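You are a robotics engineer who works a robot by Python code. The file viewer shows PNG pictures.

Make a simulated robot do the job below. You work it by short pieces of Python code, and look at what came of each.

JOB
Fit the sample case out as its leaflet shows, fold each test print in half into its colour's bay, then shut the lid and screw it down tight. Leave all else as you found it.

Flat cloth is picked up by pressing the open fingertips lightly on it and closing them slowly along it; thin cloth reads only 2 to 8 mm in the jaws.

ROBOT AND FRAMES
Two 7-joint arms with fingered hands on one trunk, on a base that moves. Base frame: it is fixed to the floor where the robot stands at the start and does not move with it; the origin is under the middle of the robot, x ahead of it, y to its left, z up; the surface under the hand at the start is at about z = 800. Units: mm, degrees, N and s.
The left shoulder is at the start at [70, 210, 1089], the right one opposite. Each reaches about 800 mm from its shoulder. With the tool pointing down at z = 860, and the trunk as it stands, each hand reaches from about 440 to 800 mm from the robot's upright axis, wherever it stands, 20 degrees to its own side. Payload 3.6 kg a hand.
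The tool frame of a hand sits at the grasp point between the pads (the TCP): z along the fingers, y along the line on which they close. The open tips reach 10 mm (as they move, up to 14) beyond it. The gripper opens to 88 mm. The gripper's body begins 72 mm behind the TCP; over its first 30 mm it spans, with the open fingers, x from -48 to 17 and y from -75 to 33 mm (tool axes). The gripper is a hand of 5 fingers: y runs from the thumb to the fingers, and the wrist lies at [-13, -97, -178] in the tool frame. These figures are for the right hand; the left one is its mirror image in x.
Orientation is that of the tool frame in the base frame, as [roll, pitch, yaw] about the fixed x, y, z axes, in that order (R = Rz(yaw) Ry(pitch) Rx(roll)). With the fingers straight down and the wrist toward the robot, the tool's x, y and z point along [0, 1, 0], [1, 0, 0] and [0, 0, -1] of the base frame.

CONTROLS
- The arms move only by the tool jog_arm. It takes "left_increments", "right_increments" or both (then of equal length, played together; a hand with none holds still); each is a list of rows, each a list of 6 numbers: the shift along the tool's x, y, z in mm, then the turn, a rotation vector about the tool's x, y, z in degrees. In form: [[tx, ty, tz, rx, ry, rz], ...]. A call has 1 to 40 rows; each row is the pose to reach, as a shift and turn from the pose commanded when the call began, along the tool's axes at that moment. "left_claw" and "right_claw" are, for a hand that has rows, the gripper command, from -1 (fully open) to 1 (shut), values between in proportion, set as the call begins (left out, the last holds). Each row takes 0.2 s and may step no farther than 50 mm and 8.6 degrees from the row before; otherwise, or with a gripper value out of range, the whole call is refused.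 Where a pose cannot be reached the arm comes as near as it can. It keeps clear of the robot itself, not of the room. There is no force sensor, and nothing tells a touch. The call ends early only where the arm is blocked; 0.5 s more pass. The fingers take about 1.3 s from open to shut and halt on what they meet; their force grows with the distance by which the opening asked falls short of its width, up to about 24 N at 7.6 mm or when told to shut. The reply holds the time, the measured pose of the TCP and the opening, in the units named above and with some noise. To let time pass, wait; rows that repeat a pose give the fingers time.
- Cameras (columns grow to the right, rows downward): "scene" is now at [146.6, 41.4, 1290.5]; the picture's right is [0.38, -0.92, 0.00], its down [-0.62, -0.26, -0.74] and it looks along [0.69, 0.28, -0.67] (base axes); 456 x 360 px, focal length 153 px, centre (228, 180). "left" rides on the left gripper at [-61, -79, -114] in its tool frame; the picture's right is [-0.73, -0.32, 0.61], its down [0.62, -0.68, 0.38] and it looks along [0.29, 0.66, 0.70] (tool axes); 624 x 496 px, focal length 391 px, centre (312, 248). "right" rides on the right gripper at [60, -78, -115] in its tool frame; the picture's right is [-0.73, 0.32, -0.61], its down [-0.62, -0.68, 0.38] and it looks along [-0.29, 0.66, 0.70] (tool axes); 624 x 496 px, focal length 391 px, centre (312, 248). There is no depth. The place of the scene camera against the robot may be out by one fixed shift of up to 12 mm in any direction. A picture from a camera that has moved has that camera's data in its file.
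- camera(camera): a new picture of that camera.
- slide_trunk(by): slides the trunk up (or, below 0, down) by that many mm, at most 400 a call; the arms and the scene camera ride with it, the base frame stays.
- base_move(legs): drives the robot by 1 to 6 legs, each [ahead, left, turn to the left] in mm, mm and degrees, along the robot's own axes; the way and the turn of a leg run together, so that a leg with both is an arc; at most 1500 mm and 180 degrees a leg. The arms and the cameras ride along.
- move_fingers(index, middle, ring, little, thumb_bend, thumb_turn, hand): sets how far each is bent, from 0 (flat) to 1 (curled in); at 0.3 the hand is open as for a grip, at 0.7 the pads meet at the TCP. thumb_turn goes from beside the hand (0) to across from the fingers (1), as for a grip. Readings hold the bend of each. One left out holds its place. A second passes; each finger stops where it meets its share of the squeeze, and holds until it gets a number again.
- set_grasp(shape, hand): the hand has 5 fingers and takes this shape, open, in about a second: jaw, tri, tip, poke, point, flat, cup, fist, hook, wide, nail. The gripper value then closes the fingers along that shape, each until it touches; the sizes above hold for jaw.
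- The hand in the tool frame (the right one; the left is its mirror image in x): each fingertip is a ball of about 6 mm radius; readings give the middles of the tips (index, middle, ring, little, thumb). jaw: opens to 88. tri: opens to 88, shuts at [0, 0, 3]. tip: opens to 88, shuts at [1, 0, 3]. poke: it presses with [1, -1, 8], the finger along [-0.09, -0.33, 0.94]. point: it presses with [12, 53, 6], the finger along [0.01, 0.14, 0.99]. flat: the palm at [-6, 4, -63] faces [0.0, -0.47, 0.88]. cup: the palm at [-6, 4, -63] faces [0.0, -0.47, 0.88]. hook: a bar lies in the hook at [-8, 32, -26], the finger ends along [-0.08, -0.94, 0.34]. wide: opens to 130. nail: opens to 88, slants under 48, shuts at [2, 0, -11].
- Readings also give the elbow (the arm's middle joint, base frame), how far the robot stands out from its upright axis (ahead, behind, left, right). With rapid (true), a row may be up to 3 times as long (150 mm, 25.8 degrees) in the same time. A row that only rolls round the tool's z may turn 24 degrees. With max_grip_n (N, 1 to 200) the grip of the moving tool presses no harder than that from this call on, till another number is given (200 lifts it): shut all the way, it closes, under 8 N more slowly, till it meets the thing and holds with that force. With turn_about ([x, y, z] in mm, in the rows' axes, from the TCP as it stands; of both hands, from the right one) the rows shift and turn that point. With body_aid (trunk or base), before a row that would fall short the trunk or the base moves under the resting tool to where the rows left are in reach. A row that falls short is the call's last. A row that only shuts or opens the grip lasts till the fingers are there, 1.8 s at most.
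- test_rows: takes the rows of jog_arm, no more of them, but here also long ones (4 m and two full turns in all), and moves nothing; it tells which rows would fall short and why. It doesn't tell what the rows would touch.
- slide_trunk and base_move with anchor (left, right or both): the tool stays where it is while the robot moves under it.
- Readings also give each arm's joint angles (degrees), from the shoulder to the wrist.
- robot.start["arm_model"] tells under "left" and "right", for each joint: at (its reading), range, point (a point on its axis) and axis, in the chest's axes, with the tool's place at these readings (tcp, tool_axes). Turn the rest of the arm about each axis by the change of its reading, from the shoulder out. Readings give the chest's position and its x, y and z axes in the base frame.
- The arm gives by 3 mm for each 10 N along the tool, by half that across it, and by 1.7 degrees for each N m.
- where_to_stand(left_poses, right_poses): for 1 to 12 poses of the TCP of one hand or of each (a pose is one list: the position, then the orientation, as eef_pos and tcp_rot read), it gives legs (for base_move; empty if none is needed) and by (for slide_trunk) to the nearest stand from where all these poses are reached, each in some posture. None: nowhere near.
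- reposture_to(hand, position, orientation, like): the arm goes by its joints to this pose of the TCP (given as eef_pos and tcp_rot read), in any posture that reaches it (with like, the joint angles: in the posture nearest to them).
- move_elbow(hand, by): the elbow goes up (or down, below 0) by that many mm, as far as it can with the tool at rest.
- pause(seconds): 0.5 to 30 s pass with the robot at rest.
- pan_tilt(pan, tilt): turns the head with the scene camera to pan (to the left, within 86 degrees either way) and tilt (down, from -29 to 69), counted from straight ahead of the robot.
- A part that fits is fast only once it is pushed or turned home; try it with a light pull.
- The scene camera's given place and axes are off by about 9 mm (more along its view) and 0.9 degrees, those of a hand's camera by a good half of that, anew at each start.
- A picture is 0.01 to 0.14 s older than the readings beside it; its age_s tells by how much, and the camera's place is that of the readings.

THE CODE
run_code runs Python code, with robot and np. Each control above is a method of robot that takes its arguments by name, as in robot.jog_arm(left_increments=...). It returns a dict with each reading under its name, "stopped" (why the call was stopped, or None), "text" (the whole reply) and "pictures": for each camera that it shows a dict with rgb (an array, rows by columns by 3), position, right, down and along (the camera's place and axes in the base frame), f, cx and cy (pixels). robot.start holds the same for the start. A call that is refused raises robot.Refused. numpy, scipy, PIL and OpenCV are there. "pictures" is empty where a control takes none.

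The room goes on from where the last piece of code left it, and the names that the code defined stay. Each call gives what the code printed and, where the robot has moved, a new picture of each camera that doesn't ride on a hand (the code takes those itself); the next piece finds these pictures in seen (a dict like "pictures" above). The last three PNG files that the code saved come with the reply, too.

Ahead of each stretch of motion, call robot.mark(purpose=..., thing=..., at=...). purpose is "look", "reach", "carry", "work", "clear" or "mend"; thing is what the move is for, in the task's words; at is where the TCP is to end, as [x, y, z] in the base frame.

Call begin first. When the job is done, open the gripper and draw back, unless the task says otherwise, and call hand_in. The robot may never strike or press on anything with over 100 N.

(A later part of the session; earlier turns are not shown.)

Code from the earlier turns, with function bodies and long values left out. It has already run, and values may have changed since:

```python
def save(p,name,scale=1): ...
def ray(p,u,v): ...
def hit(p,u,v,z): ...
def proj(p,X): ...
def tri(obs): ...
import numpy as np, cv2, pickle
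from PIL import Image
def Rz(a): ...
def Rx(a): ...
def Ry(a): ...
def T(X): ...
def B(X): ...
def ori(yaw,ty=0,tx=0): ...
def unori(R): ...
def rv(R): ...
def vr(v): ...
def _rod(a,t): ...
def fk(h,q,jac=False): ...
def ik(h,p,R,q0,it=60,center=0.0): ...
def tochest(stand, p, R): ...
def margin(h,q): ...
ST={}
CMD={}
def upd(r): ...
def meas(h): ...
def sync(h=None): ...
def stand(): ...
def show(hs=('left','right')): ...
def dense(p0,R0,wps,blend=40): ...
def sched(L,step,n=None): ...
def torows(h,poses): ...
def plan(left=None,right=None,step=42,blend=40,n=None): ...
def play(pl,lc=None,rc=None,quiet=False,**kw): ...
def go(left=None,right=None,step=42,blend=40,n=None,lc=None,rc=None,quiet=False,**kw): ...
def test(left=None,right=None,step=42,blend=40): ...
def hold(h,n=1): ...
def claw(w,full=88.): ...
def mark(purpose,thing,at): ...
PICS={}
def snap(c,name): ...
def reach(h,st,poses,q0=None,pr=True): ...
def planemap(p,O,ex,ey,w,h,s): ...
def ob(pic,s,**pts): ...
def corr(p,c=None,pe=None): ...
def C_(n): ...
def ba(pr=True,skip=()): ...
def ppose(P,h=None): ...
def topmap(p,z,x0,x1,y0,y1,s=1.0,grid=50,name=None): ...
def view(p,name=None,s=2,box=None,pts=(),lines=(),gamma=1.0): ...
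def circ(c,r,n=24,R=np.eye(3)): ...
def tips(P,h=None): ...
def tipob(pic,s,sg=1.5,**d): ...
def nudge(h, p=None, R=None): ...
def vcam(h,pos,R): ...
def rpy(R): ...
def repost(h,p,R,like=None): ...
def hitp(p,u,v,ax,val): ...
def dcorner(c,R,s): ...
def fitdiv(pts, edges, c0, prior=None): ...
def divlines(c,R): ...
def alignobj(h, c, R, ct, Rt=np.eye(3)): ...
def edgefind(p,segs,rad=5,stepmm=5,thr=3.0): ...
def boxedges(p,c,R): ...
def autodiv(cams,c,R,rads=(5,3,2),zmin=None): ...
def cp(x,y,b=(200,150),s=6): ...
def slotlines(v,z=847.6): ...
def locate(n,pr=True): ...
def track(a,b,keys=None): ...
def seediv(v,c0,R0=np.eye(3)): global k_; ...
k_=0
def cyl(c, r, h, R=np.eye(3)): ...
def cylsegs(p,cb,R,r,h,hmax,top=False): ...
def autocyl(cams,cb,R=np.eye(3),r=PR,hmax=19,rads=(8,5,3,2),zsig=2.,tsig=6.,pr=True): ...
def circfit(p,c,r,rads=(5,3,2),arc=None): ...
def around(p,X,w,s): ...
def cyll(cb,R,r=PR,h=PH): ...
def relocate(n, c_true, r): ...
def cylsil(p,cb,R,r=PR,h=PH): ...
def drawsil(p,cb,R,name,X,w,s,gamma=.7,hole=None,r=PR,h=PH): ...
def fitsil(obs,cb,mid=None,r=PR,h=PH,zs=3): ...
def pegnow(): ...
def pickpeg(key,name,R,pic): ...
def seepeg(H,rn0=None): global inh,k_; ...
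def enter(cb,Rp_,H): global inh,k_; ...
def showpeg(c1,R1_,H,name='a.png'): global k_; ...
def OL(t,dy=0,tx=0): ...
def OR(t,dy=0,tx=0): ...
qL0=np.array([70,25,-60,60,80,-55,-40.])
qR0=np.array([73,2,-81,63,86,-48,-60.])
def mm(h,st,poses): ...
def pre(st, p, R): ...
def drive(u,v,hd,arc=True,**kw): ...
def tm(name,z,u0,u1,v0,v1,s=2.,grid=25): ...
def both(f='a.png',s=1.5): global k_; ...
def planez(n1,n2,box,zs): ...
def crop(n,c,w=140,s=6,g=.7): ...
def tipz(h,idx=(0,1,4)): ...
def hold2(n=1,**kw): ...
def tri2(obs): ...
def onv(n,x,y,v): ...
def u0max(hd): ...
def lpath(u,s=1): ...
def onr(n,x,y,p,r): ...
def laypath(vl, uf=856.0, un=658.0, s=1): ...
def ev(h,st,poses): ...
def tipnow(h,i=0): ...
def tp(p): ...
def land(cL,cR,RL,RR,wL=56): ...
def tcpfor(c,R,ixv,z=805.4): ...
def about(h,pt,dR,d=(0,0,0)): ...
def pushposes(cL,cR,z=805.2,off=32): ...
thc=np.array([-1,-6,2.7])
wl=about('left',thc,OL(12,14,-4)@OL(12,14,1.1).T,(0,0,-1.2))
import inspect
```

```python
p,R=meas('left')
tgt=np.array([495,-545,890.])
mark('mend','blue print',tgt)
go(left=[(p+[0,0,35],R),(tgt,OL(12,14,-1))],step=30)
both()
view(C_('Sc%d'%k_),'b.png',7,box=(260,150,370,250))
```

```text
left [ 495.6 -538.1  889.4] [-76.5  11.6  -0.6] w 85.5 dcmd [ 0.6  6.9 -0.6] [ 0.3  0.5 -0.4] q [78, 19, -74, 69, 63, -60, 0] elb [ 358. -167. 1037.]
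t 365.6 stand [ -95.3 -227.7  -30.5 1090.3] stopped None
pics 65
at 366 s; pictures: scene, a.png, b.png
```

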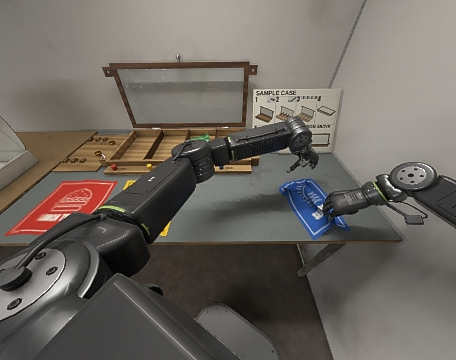

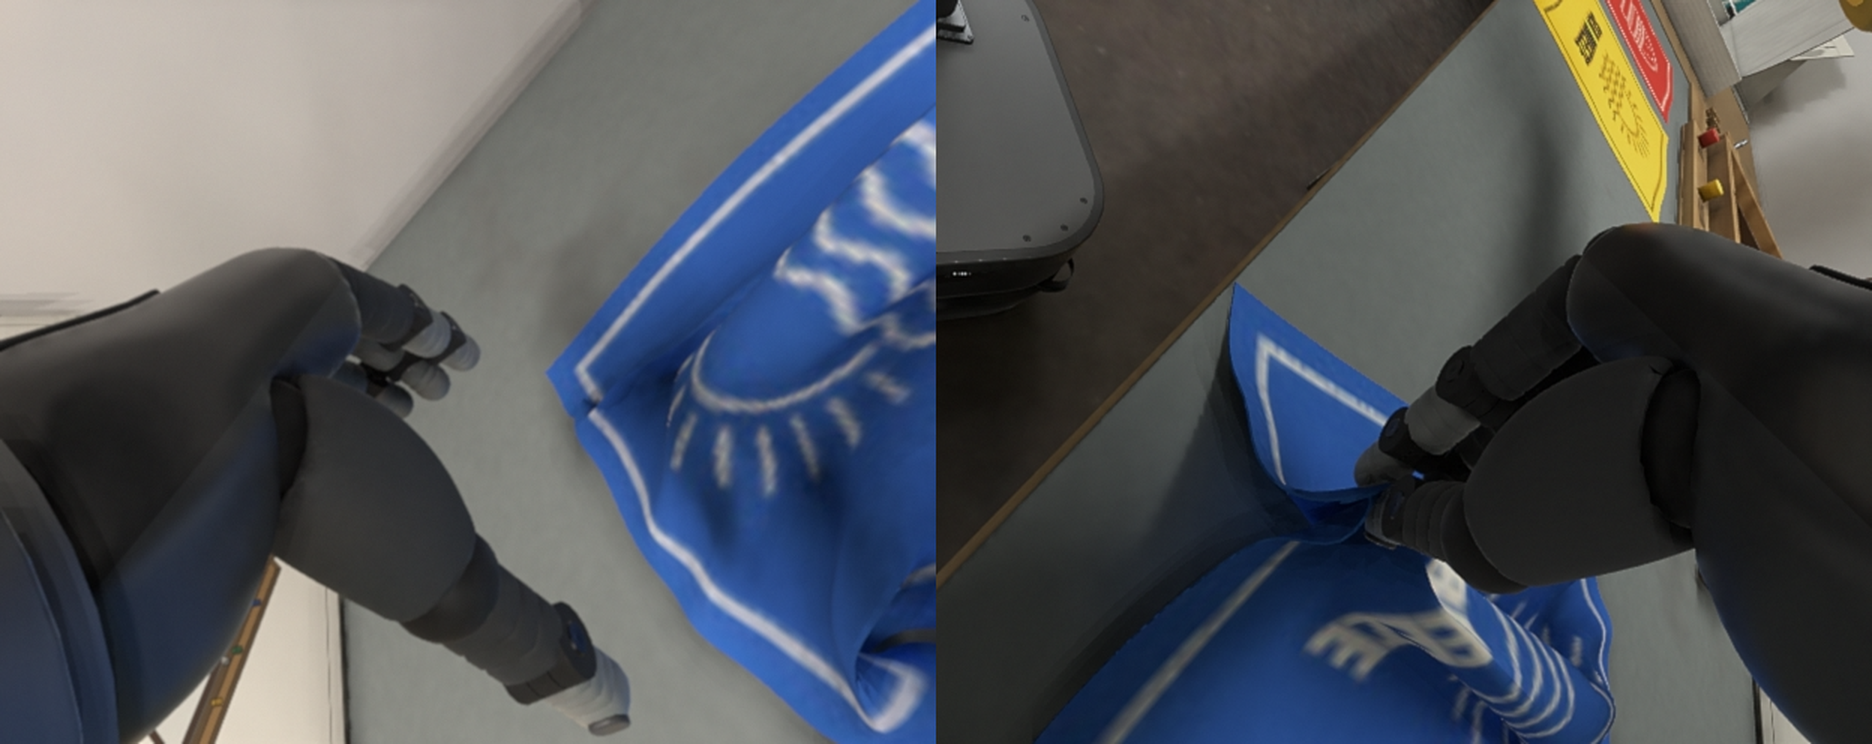

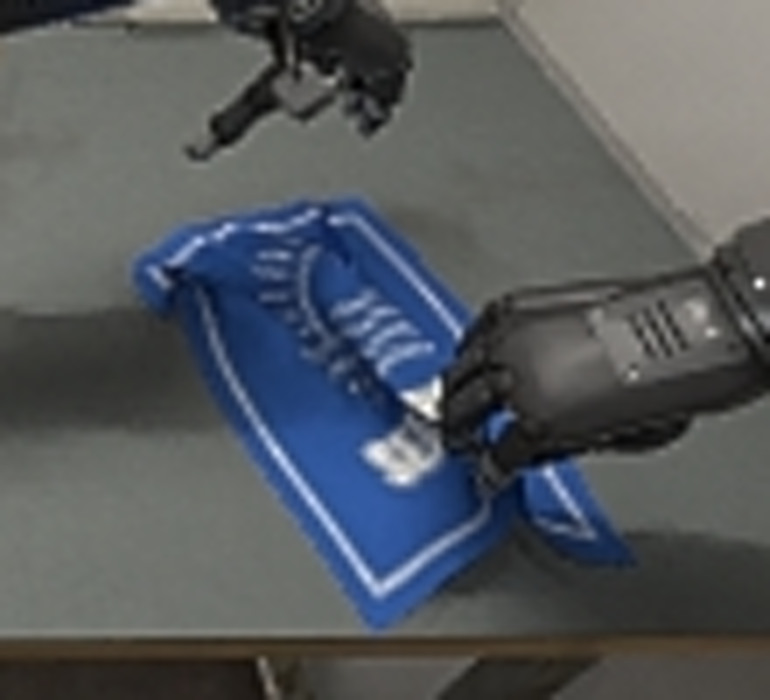

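```python
a=tm('Lc65',803,330,580,-700,-430,s=3.,grid=25)
b=tm('Lc65',820,330,580,-700,-430,s=3.,grid=25)
Image.fromarray(np.hstack([a,b])).save('a.png')
view(C_('Lc65'),'b.png',3,box=(324,0,624,496),gamma=0.8)
view(C_('Lc64'),'c.png',3,box=(274,0,624,496),gamma=0.8)
```

```text
at 366 s; pictures: a.png, b.png, c.png
```

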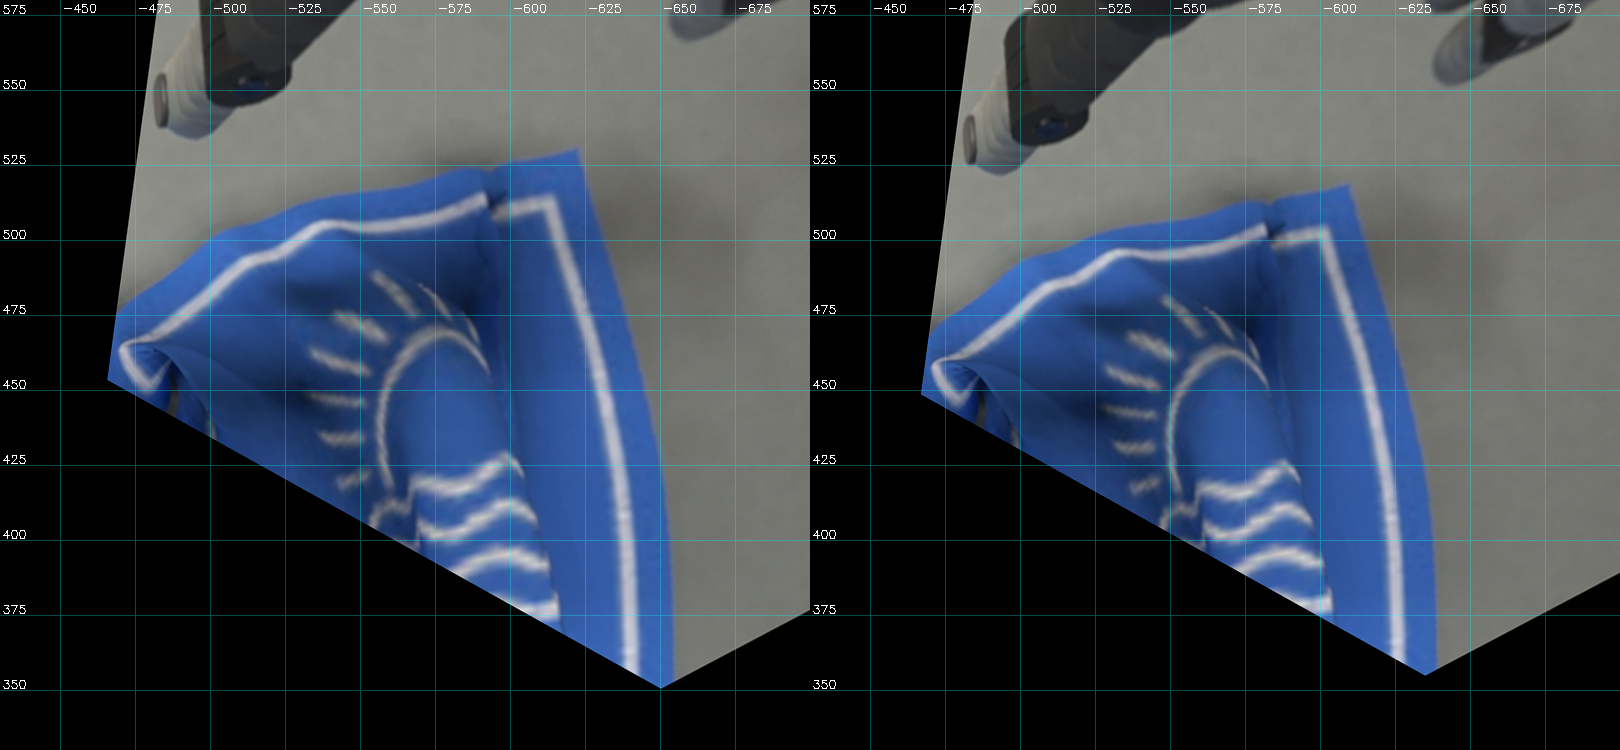

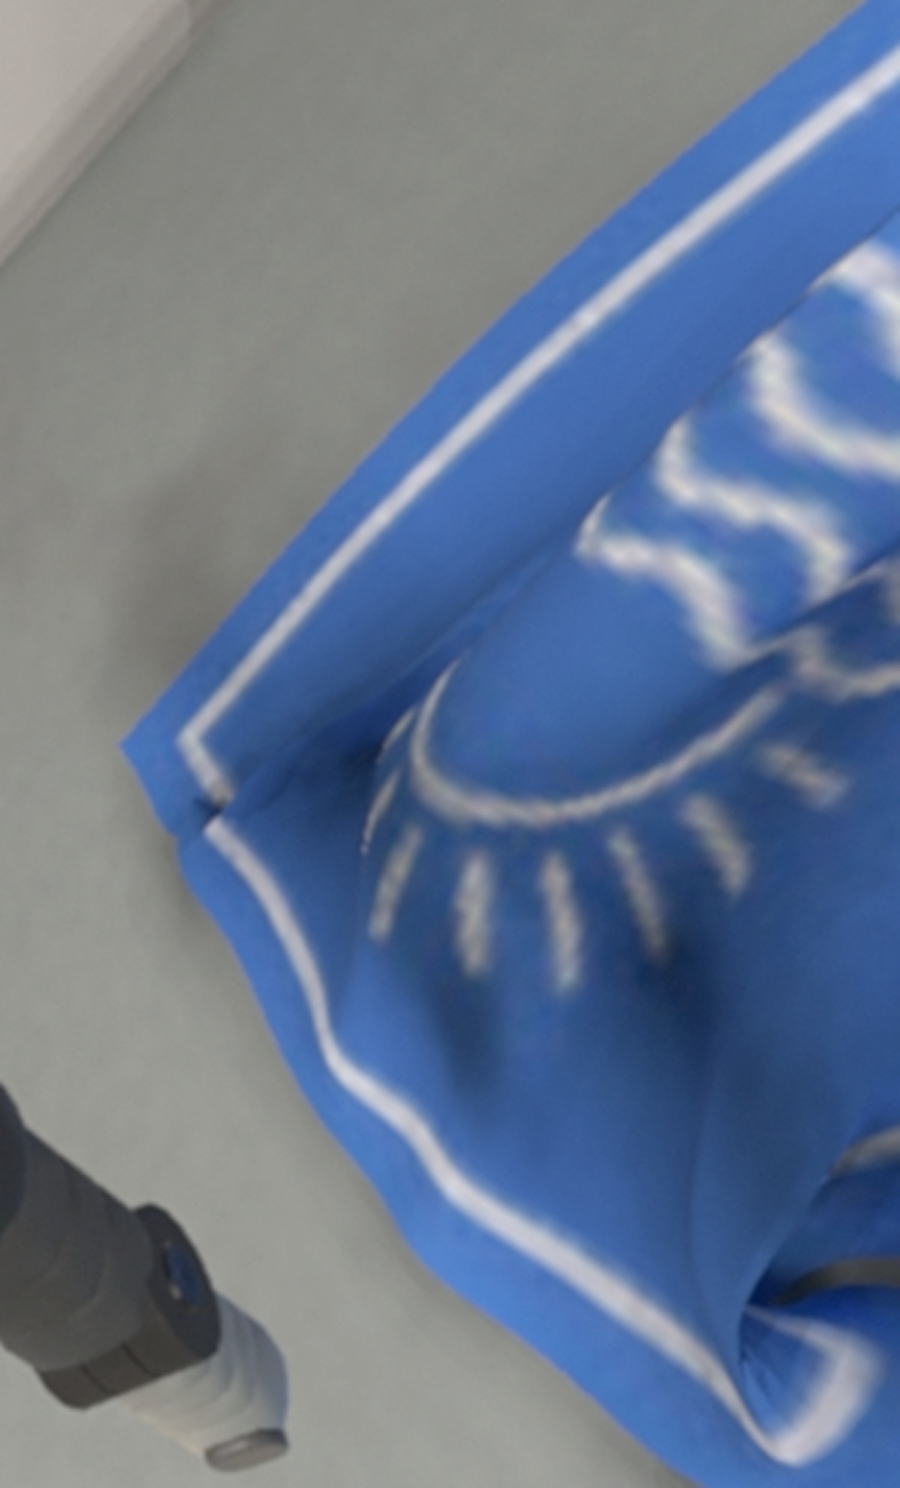

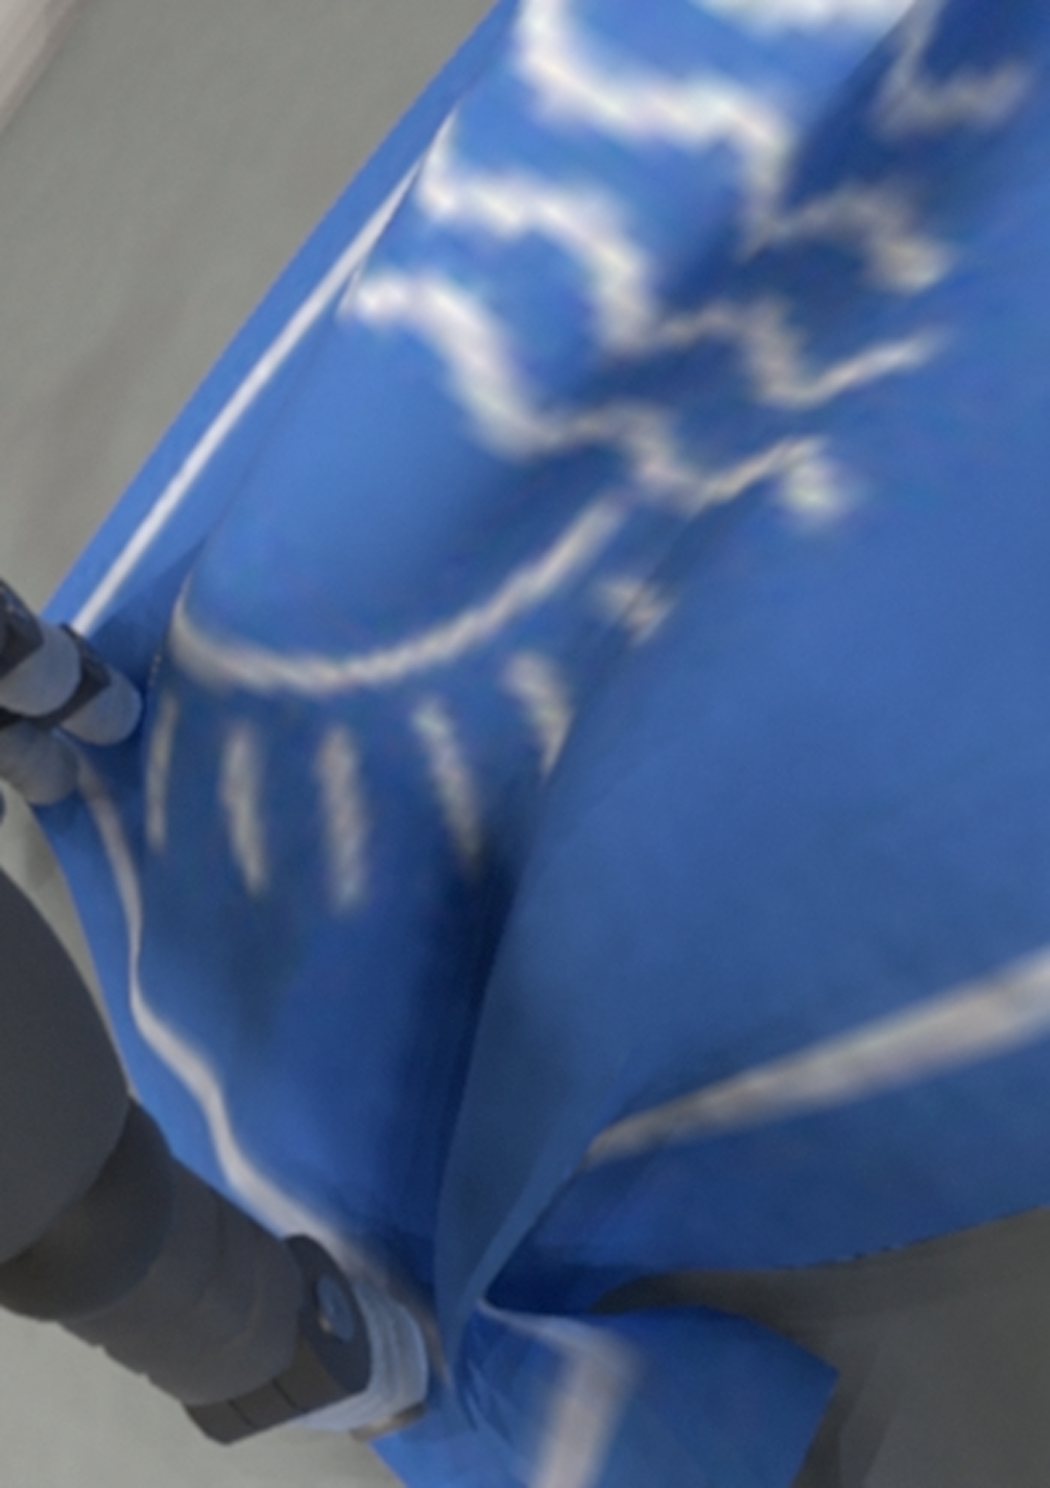

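```python
def P65(x,y): return ('Lc65',(324+x/3,y/3))
def P64(x,y): return ('Lc64',(274+x/3,y/3))
pairs={'ray6tip':((378,935),(155,845)),'ray6base':((415,830),(170,700)),'ray5tip':((475,975),(255,890)),'ray5base':((478,855),(240,730)),'ray4tip':((568,985),(348,905)),'ray4base':((555,855),(335,730)),
'ray3base':((622,838),(428,705)),'ray2base':((700,800),(525,660)),'kink':((335,1060),(140,1010)),'kink2':((455,1190),(245,1185)),'wave1':((590,545),(355,305)),'wave1b':((730,660),(520,445)),'wave2':((670,480),(435,190)),'sunR':((420,760),(180,630))}
for k,(a,b) in pairs.items():
    X=tri2([P65(*a),P64(*b)]); print(k,np.round(X,1),np.round(proj(C_('Lc65'),X)-P65(*a)[1],1))
```

```text
ray6tip [ 480.8 -547.9  819.8] [-0.1  0.2]
ray6base [ 464.1 -555.7  830.3] [-0.2  0.4]
ray5tip [ 470.7 -537.3  814.8] [-0.  0.]
ray5base [ 458.8 -549.6  825.5] [-0.2  0.5]
ray4tip [ 459.6 -530.7  812.8] [-0.3  1. ]
ray4base [ 450.9 -546.9  818.8] [-0.2  0.6]
ray3base [ 443.2 -547.7  811.5] [ 0.  -0.1]
ray2base [ 432.9 -549.5  806. ] [-0.4  0.6]
kink [ 503.8 -537.3  805.1] [ 0.  -0.3]
kink2 [ 494.  -511.5  800.7] [0.  1.3]
wave1 [ 422.5 -577.5  836.1] [-0.3  0.3]
wave1b [ 417.7 -558.1  824.1] [-0.3  0.4]
wave2 [ 409.8 -577.4  839.1] [ 0.4 -0.4]
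sunR [ 459.8 -564.9  830. ] [-1.1  2.5]
at 366 s; pictures: none, as the robot has not moved
```

```python
names=list(PICS.keys()); print(len(names)); print(names[-80:])
res=[]
for n in names:
    c=C_(n)
    U,V=np.meshgrid(np.linspace(280,525,12),np.linspace(-690,-450,12))
    X=np.stack([U.ravel(),V.ravel(),np.full(U.size,801.5)],1)
    w=(X-c['position'])@c['along']; px=proj(c,X)
    H_,W_=c['rgb'].shape[:2]
    ok=(w>0)&(px[:,0]>=0)&(px[:,0]<W_-1)&(px[:,1]>=0)&(px[:,1]<H_-1)
    if ok.sum()==0: continue
    col=c['rgb'][px[ok,1].astype(int),px[ok,0].astype(int)].astype(int)
    bl=((col[:,2]>col[:,0]+30)).sum()
    res.append((bl,n,round(float(np.mean(w[ok])/c['f']),2)))
print([r for r in res if r[0]>50])
```

```text
295
['Sc39', 'Lc40', 'Rc40', 'Sc40', 'Lc41', 'Rc41', 'Sc41', 'Lc42', 'Rc42', 'Sc42', 'Lc43', 'Rc43', 'Sc43', 'Lc44', 'Rc44', 'Sc44', 'Lc45', 'Rc45', 'Sc45', 'Lc46', 'Rc46', 'Sc46', 'Lc47', 'Rc47', 'Sc47', 'Lc48', 'Rc48', 'Sc48', 'Lc49', 'Rc49', 'Sc49', 'Lc50', 'Rc50', 'Sc50', 'Lc51', 'Rc51', 'Sc51', 'Lc52', 'Rc52', 'Sc52', 'Lc53', 'Rc53', 'Sc53', 'Lc54', 'Rc54', 'Sc54', 'Lc55', 'Rc55', 'Sc55', 'Lc56', 'Rc56', 'Sc56', 'R60', 'Lc57', 'Rc57', 'Sc57', 'Lc58', 'Rc58', 'Sc58', 'Lc59', 'Rc59', 'Sc59', 'Lc60', 'Rc60', 'Sc60', 'Lc61', 'Rc61', 'Sc61', 'Lc62', 'Rc62', 'Sc62', 'Lc63', 'Rc63', 'Sc63', 'Lc64', 'Rc64', 'Sc64', 'Lc65', 'Rc65', 'Sc65']
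[(np.int64(100), 'S0', 3.79), (np.int64(98), 'S2', 3.53), (np.int64(91), 'S3', 3.47), (np.int64(91), 'S4', 3.48), (np.int64(90), 'S5', 3.47), (np.int64(71), 'S6', 3.59), (np.int64(63), 'S7', 3.59), (np.int64(65), 'S8', 3.59), (np.int64(65), 'S9', 3.59), (np.int64(64), 'S10', 3.59), (np.int64(51), 'L30', 1.85), (np.int64(64), 'S11', 3.59), (np.int64(56), 'L47', 1.08), (np.int64(100), 'S50', 3.42), (np.int64(53), 'S51', 3.4), (np.int64(66), 'Lc26', 1.12), (np.int64(92), 'Sc26', 3.4), (np.int64(53), 'Sc27', 2.58), (np.int64(77), 'Sc29', 2.58), (np.int64(77), 'Sc30', 2.58), (np.int64(80), 'Sc31', 2.59), (np.int64(78), 'S56', 2.58), (np.int64(79), 'S57', 2.58), (np.int64(78), 'Sc32', 2.58), (np.int64(78), 'S58', 2.58), (np.int64(81), 'Sc33', 3.83), (np.int64(71), 'Sc34', 3.83), (np.int64(63), 'Sc35', 3.84), (np.int64(65), 'Sc36', 3.84), (np.int64(64), 'Sc37', 3.84), (np.int64(64), 'Sc38', 3.84), (np.int64(76), 'Sc39', 3.84), (np.int64(74), 'Sc40', 3.84), (np.int64(79), 'Sc41', 3.83), (np.int64(60), 'Lc42', 0.51), (np.int64(70), 'Sc42', 3.82), (np.int64(59), 'Lc43', 0.55), (np.int64(52), 'Sc43', 3.83), (np.int64(56), 'Lc44', 0.5), (np.int64(80), 'Sc44', 3.83), (np.int64(52), 'Lc45', 0.5), (np.int64(94), 'Sc45', 3.82), (np.int64(84), 'Sc46', 3.83), (np.int64(85), 'Sc47', 3.84), (np.int64(83), 'Sc48', 3.82), (np.int64(90), 'Sc49', 3.83), (np.int64(88), 'Sc50', 3.83), (np.int64(89), 'Sc51', 3.83), (np.int64(89), 'Sc52', 3.83), (np.int64(90), 'Sc53', 3.83), (np.int64(90), 'Sc54', 3.83), (np.int64(88), 'Sc55', 3.83), (np.int64(89), 'Sc56', 3.83), (np.int64(81), 'Sc57', 3.82), (np.int64(74), 'Sc58', 3.84), (np.int64(67), 'Sc59', 3.84), (np.int64(69), 'Sc60', 3.83), (np.int64(68), 'Sc61', 3.83), (np.int64(62), 'Sc62', 3.83), (np.int64(61), 'Sc63', 3.83), (np.int64(62), 'Sc64', 3.83),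 (np.int64(69), 'Sc65', 3.83)]
at 366 s; pictures: none, as the robot has not moved
```

```python
ims=[tm(n,801.5,250,560,-720,-410,s=2.,grid=50) for n in ['Lc26','Lc33','Lc34','Lc35','Lc42','Lc45']]
Image.fromarray(np.vstack([np.hstack(ims[:3]),np.hstack(ims[3:])])).save('a.png')
```

```text
at 366 s; pictures: a.png
```

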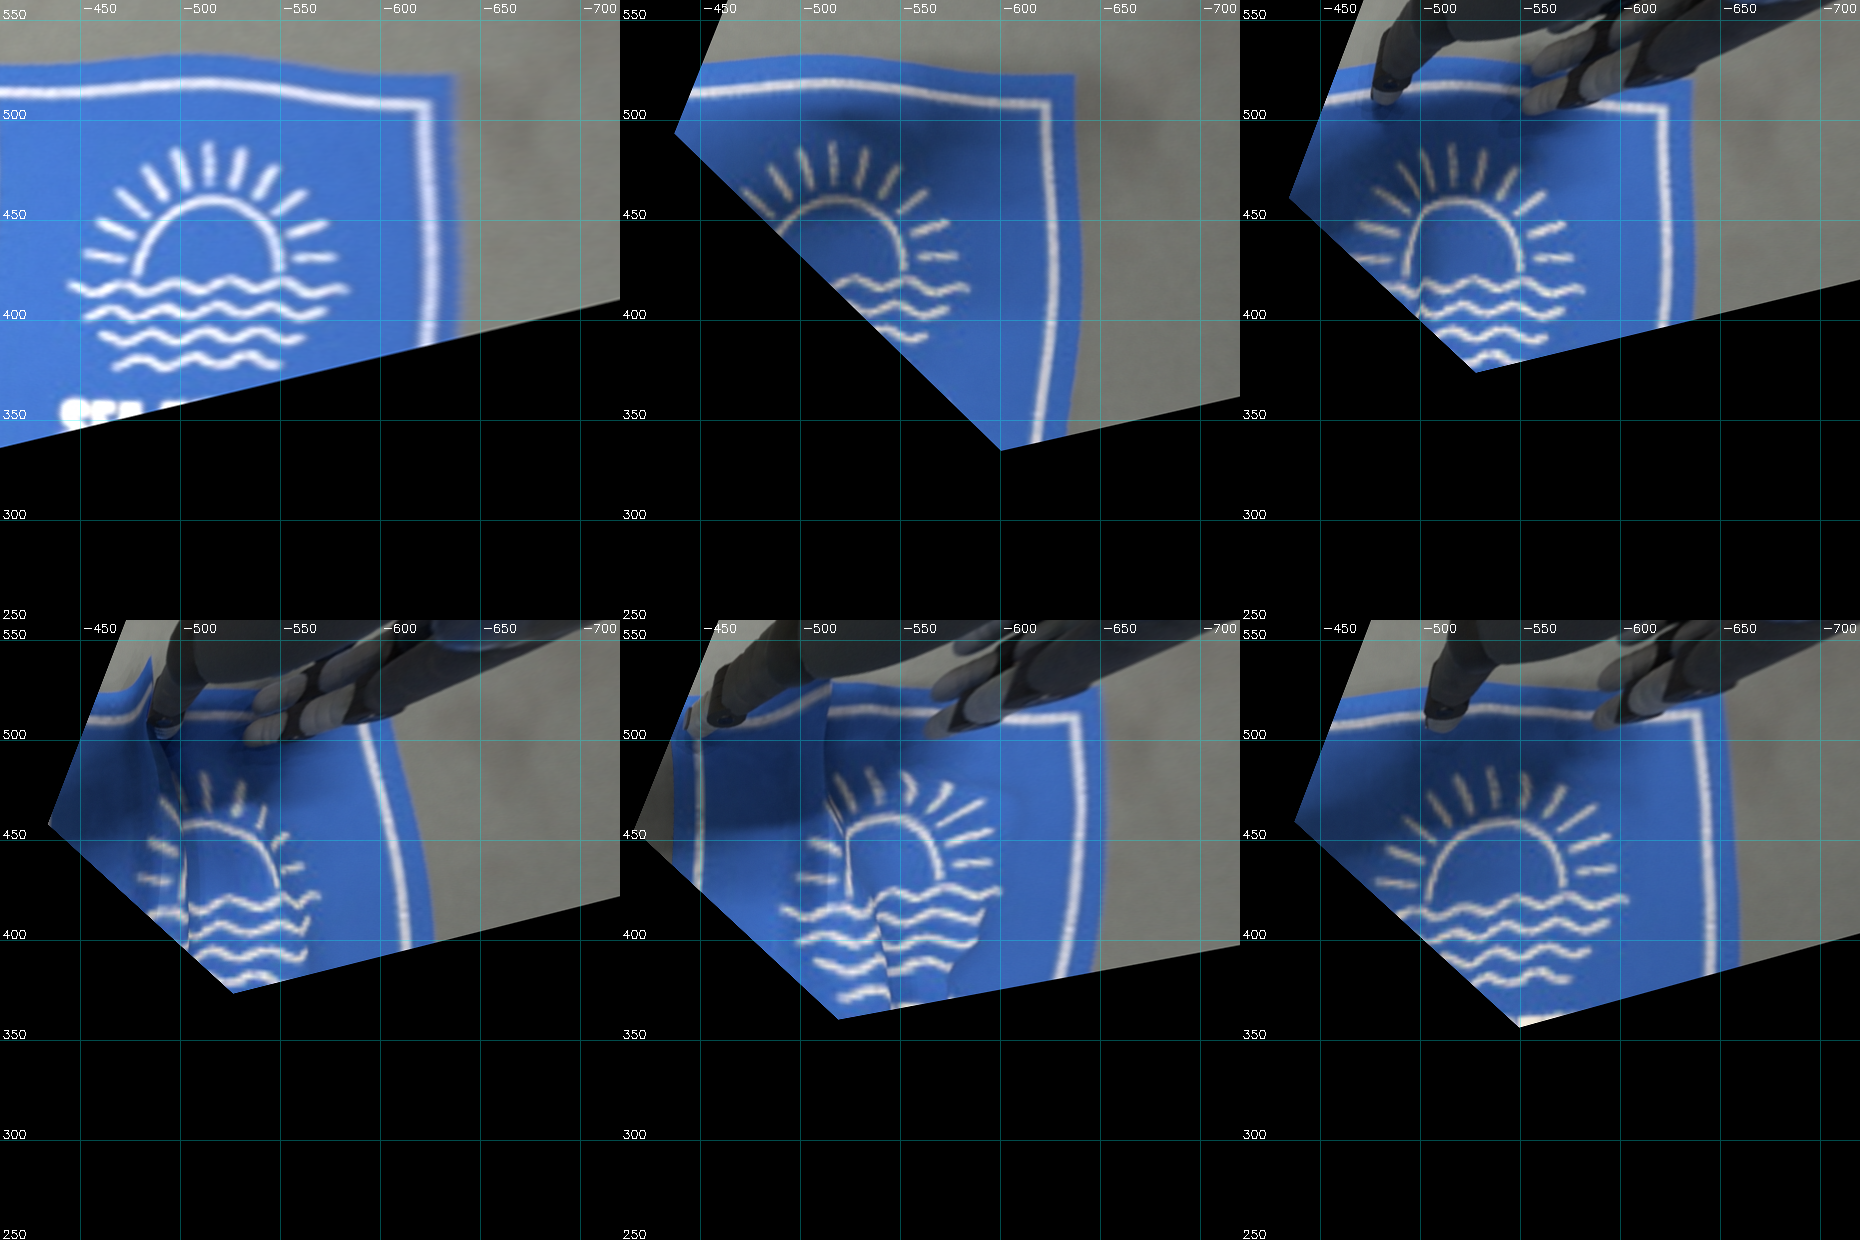

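```python
Rr=OL(12,22,-1)
mark('reach','blue print',[472,-551,816])
off=CMD['left'][0]-meas('left')[0]
go(left=[(np.array([472,-551,845.])+off,Rr)],lc=claw(46),step=14)
print(tipz('left',(0,1,2,4))); print(ST['left_fingertips'])
both()
c=C_('Lc%d'%k_)
view(c,'b.png',2,pts=[[480.8,-547.9,819.8],[464.1,-555.7,830.3],[503.8,-537.3,805.1]],gamma=.8)
```

```text
left [ 469.  -551.7  844.9] [-68.5  11.9  -0.4] w 45.1 dcmd [-2.4  6.2 -0.7] [ 0.5  0.3 -0.4] q [76, 16, -79, 71, 52, -59, 18] elb [ 350. -177. 1019.]
t 367.1 stand [ -95.1 -227.7  -30.5 1089.2] stopped None
[[474.7, -580.4, 841.2], [488.0, -575.4, 843.7], [500.3, -571.3, 850.3], [459.2, -524.7, 841.6]]
[[-5.9, 28.8, 2.7], [8.6, 29.0, 3.2], [22.6, 29.8, -0.5], [35.5, 31.0, -9.6], [0.1, -28.7, 3.2]]
pics 66
at 367 s; pictures: scene, a.png, b.png
```

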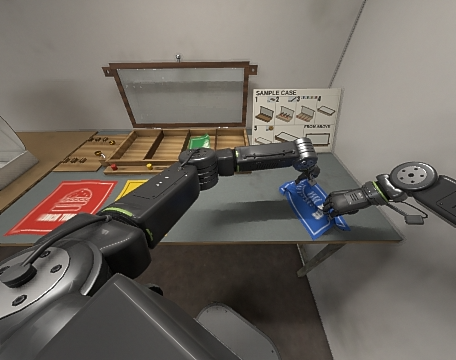

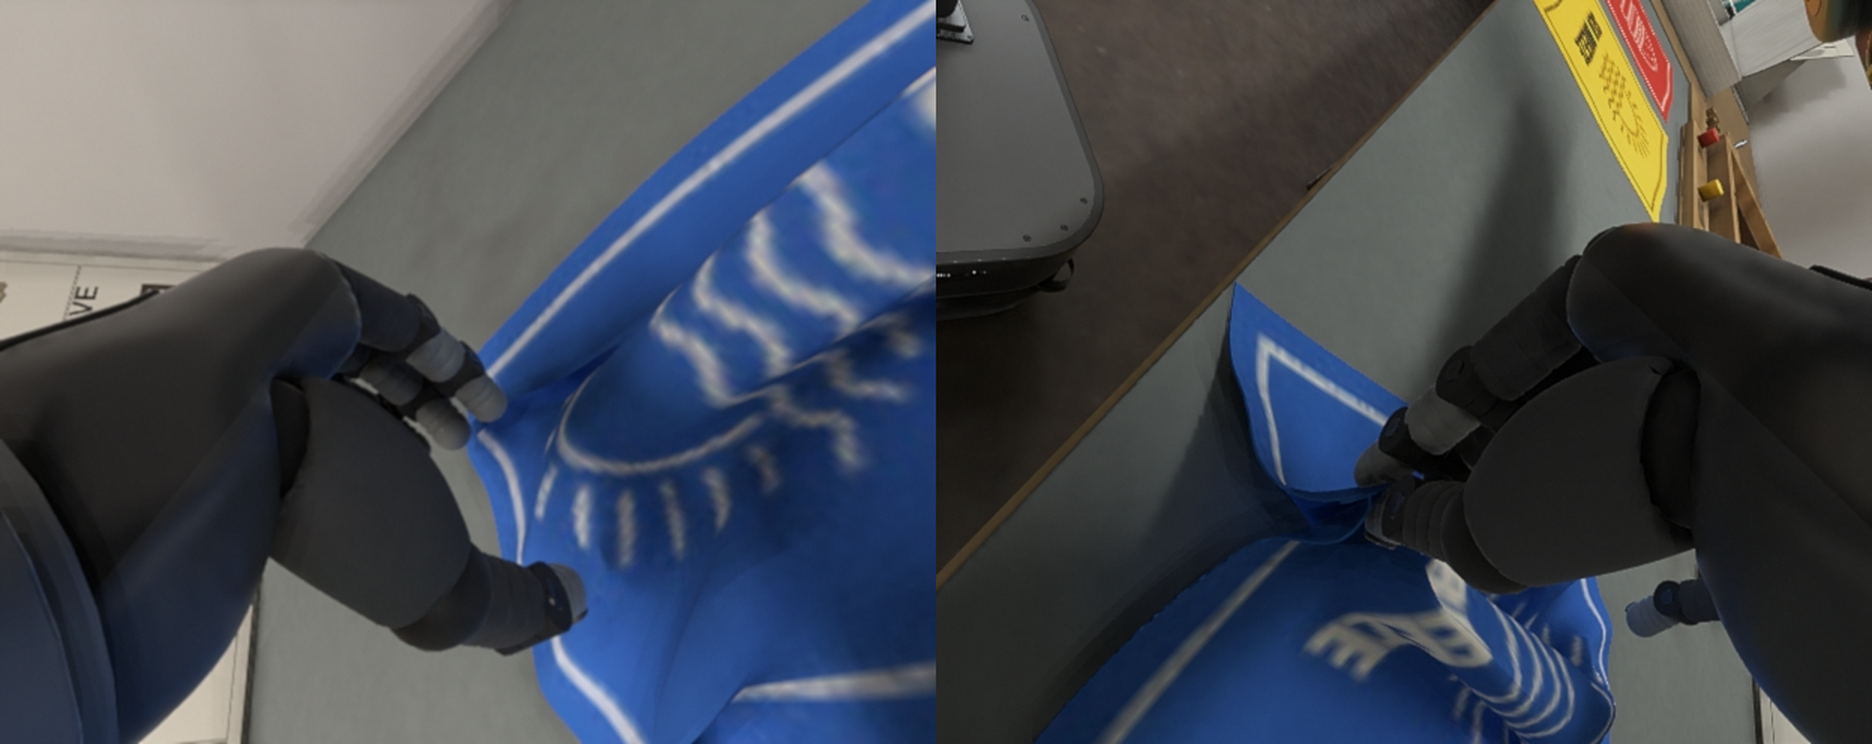

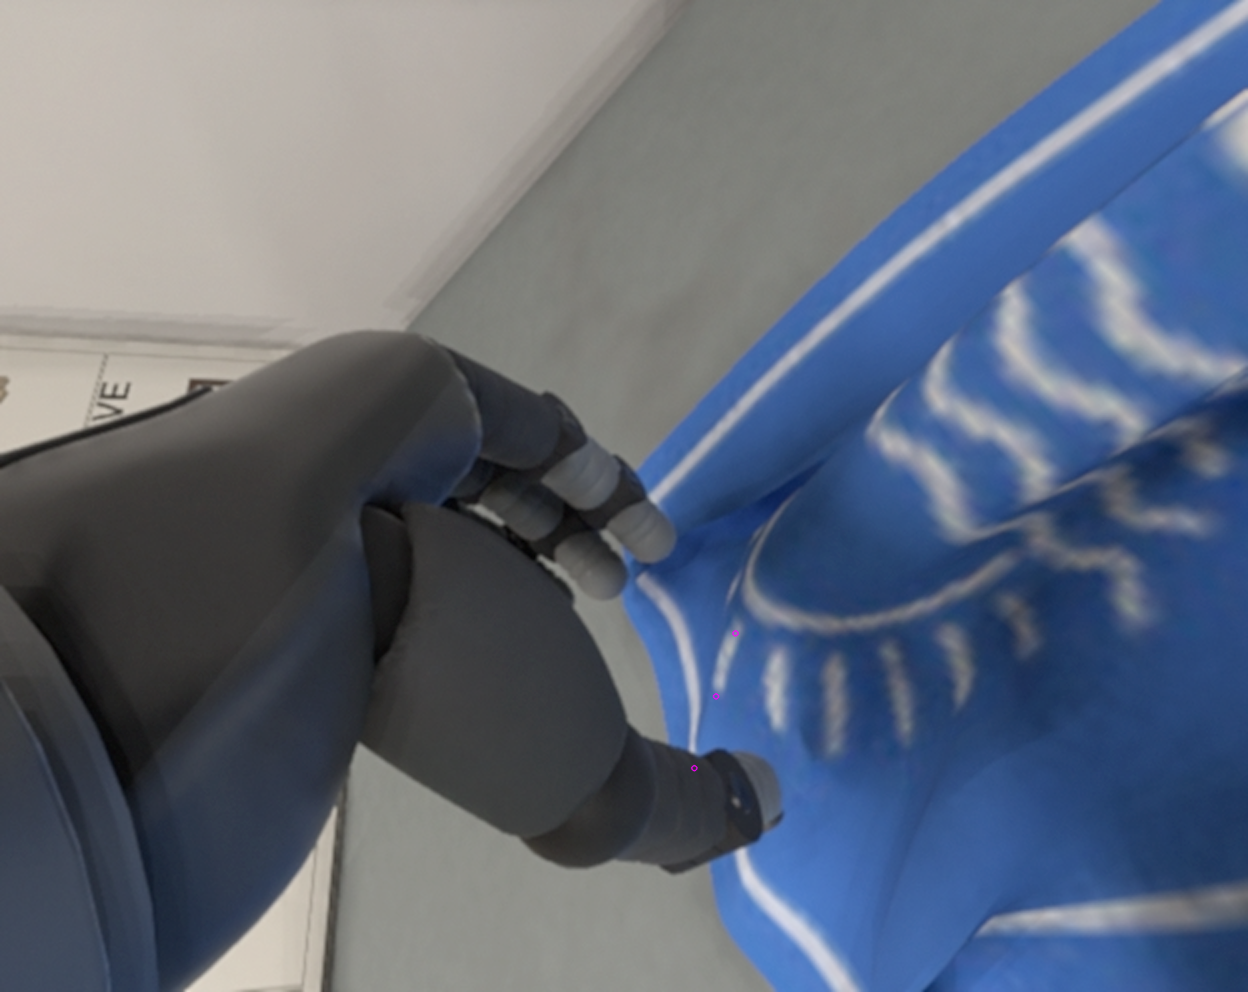

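```python
p,R=nudge('left',[469,-553,813.],Rr)
go(left=[(p,R)],step=12)
print(tipz('left',(0,1,2,4)))
snap('left','La')
hold2(3,lc=claw(22),quiet=True)
print(tipz('left',(0,1,2,4)))
snap('left','Lb')
Image.fromarray(np.hstack([PICS['La']['rgb'],PICS['Lb']['rgb']])).resize((1872,744),Image.LANCZOS).save('a.png')
```

```text
left [ 469.6 -552.1  811.4] [-67.8  12.   -1.2] w 45.6 dcmd [-1.8  7.1 -2.3] [ 0.3  0.2 -0.2] q [72, 16, -80, 70, 49, -55, 19] elb [ 346. -180. 1002.]
t 368.3 stand [ -95.1 -227.7  -30.5 1089.2] stopped None
[[477.0, -581.0, 806.8], [488.8, -575.6, 810.7], [501.1, -571.4, 817.2], [458.4, -523.7, 807.8]]
[[472.6, -565.8, 808.3], [486.0, -562.2, 810.5], [498.7, -556.5, 815.5], [469.5, -547.9, 811.5]]
at 370 s; pictures: scene, a.png
```

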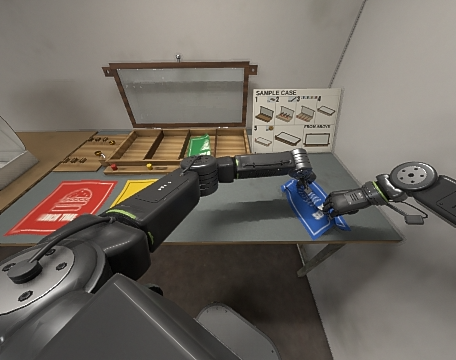

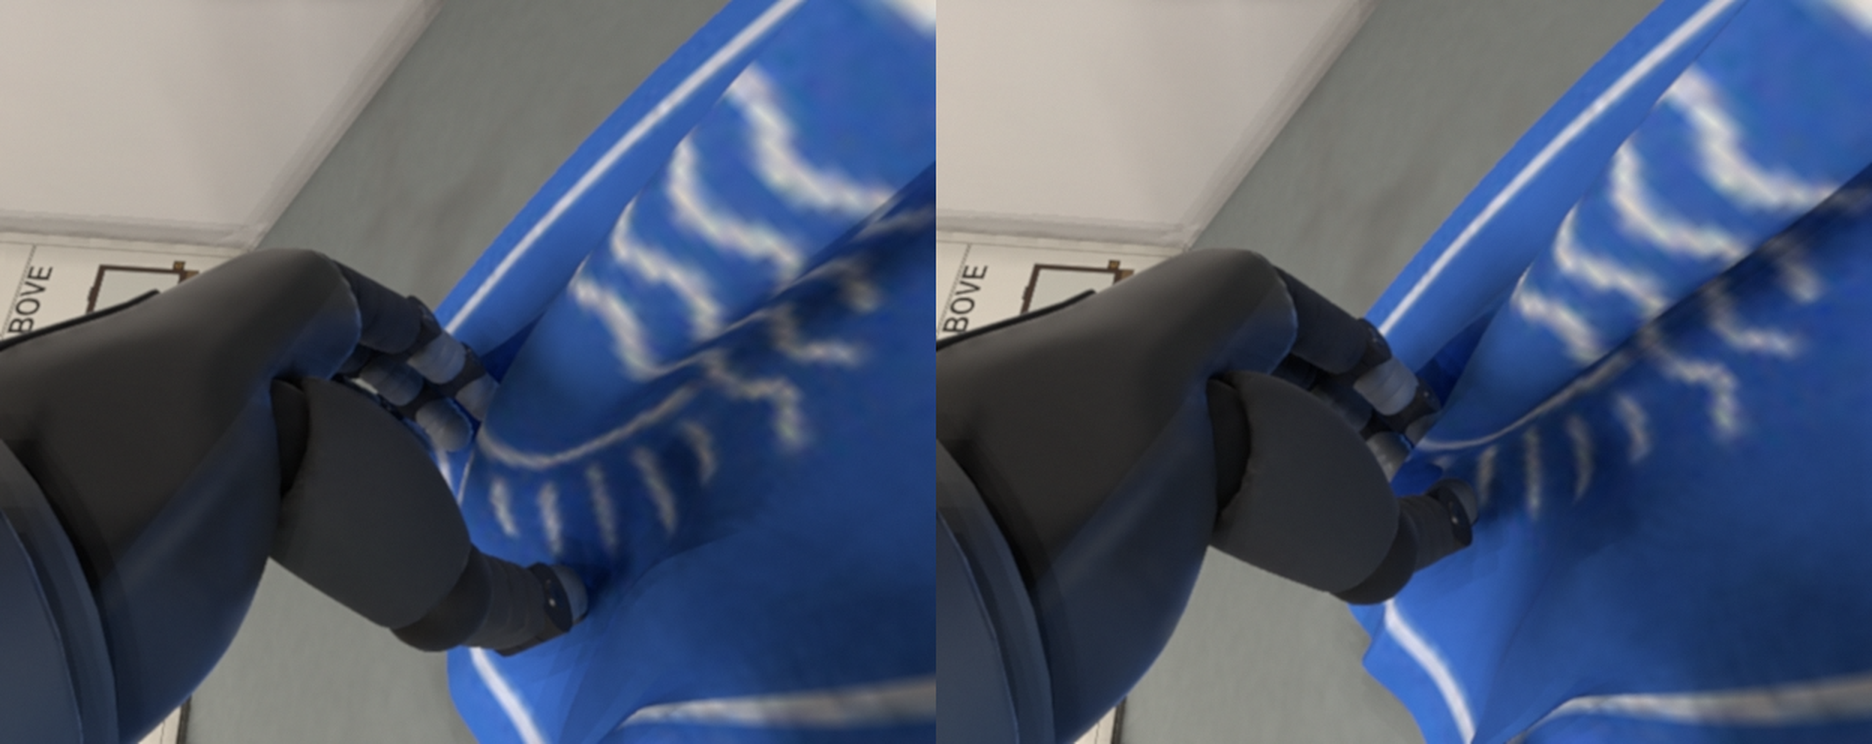

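```python
hold2(3,lc=1,quiet=True)
print(tipz('left',(0,1,2,4)),ST['left_width'])
snap('left','La')
pl,Rl=CMD['left']; pr,Rr_=CMD['right']
mark('carry','blue print',[470,-560,950])
go(left=[(pl+[0,-2,40],Rl),(pl+[2,-8,140],ori(-74,12,-1))],right=[(pr+[0,0,20],Rr_),(pr+[0,5,98],Rr_)],step=20)
both()
view(C_('Sc%d'%k_),'b.png',7,box=(260,130,380,250))
```

```text
[[469.4, -558.4, 806.5], [484.4, -552.1, 808.6], [493.9, -543.2, 815.0], [470.9, -544.8, 806.7]] 0.0
left [ 474.6 -561.   950.6] [-74.4  11.9  -0.7] w 0.0 dcmd [ 1.2  6.2 -3.1] [ 0.3  0.2 -0.3] q [85, 15, -73, 68, 64, -66, 6] elb [ 356. -188. 1072.]
right [ 304.9 -571.2  953. ] [91.7 -9.9 -0.8] w 0.0 dcmd [ 0.1 -1.  -4.8] [ 0.3  0.7 -0.7] q [98, 37, -96, 82, 133, -75, -86] elb [  -7. -713. 1125.]
t 373.9 stand [ -95.  -228.2  -30.5 1089.1] stopped None
pics 67
at 374 s; pictures: scene, a.png, b.png
```

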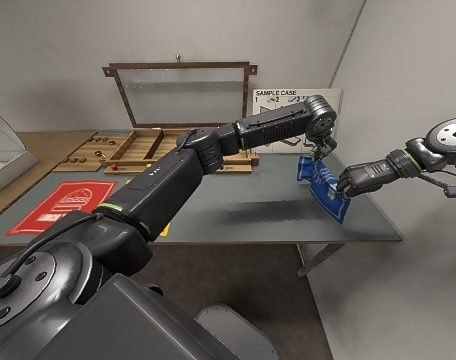

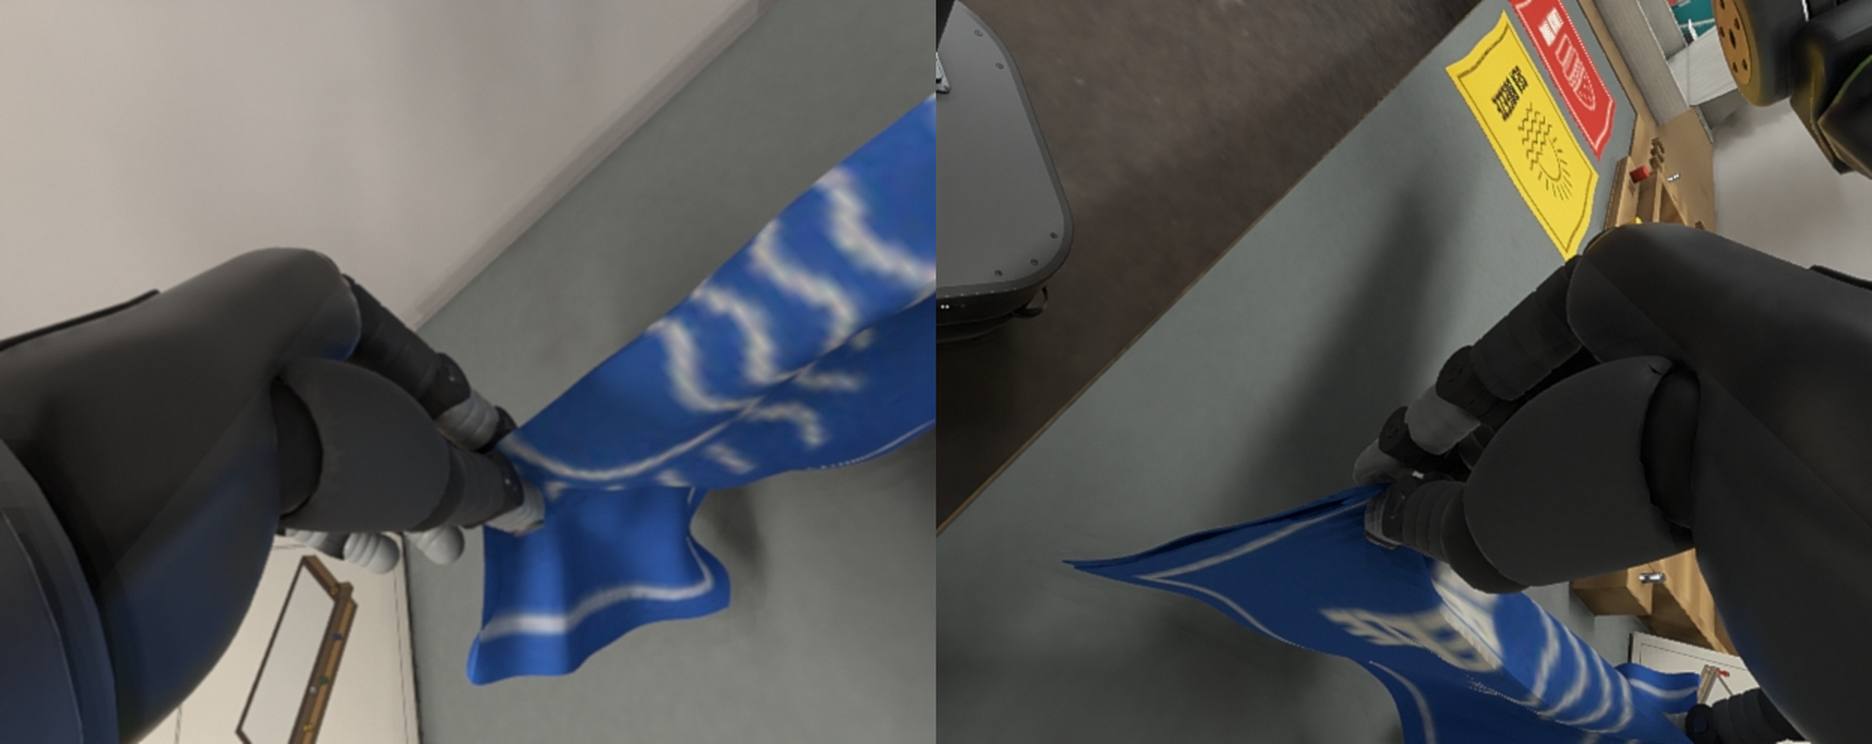

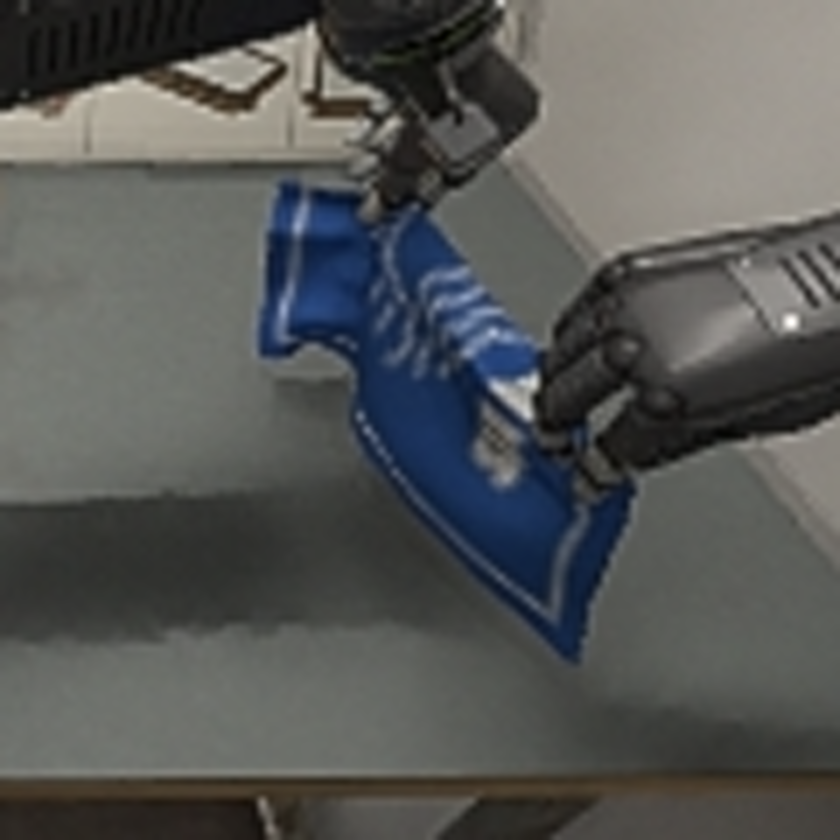

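```python
print(ST['left_fingertips'],ST['left_bend']); print(ST['right_fingertips'],ST['right_bend'])
k=k_
print('far corner',tri2([('Lc%d'%k,(730/1.5,600/1.5)),('Sc%d'%k,(260+262/7,130+355/7))]))
print('far fold',tri2([('Lc%d'%k,(470/1.5,680/1.5)),('Sc%d'%k,(260+280/7,130+183/7))]))
print('near corner',tri2([('Rc%d'%k,((1065-936)/1.5,563/1.5)),('Sc%d'%k,(260+577/7,130+662/7))]))
view(C_('Lc%d'%k),'a.png',4,box=(280,230,560,480),gamma=.7)
view(C_('Rc%d'%k),'b.png',3,box=(60,300,560,496),gamma=.6)
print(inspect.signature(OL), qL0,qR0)
```

```text
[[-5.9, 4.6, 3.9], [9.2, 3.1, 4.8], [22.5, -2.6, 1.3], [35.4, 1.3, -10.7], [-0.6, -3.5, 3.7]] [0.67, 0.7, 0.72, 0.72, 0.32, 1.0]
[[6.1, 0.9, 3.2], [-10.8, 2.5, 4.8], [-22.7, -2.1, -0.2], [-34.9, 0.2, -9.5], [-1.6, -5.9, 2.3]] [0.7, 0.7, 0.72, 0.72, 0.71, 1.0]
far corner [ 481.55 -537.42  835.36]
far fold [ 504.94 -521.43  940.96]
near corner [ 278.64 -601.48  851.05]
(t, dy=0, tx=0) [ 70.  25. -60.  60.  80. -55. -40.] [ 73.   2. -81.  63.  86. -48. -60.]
at 374 s; pictures: a.png, b.png
```

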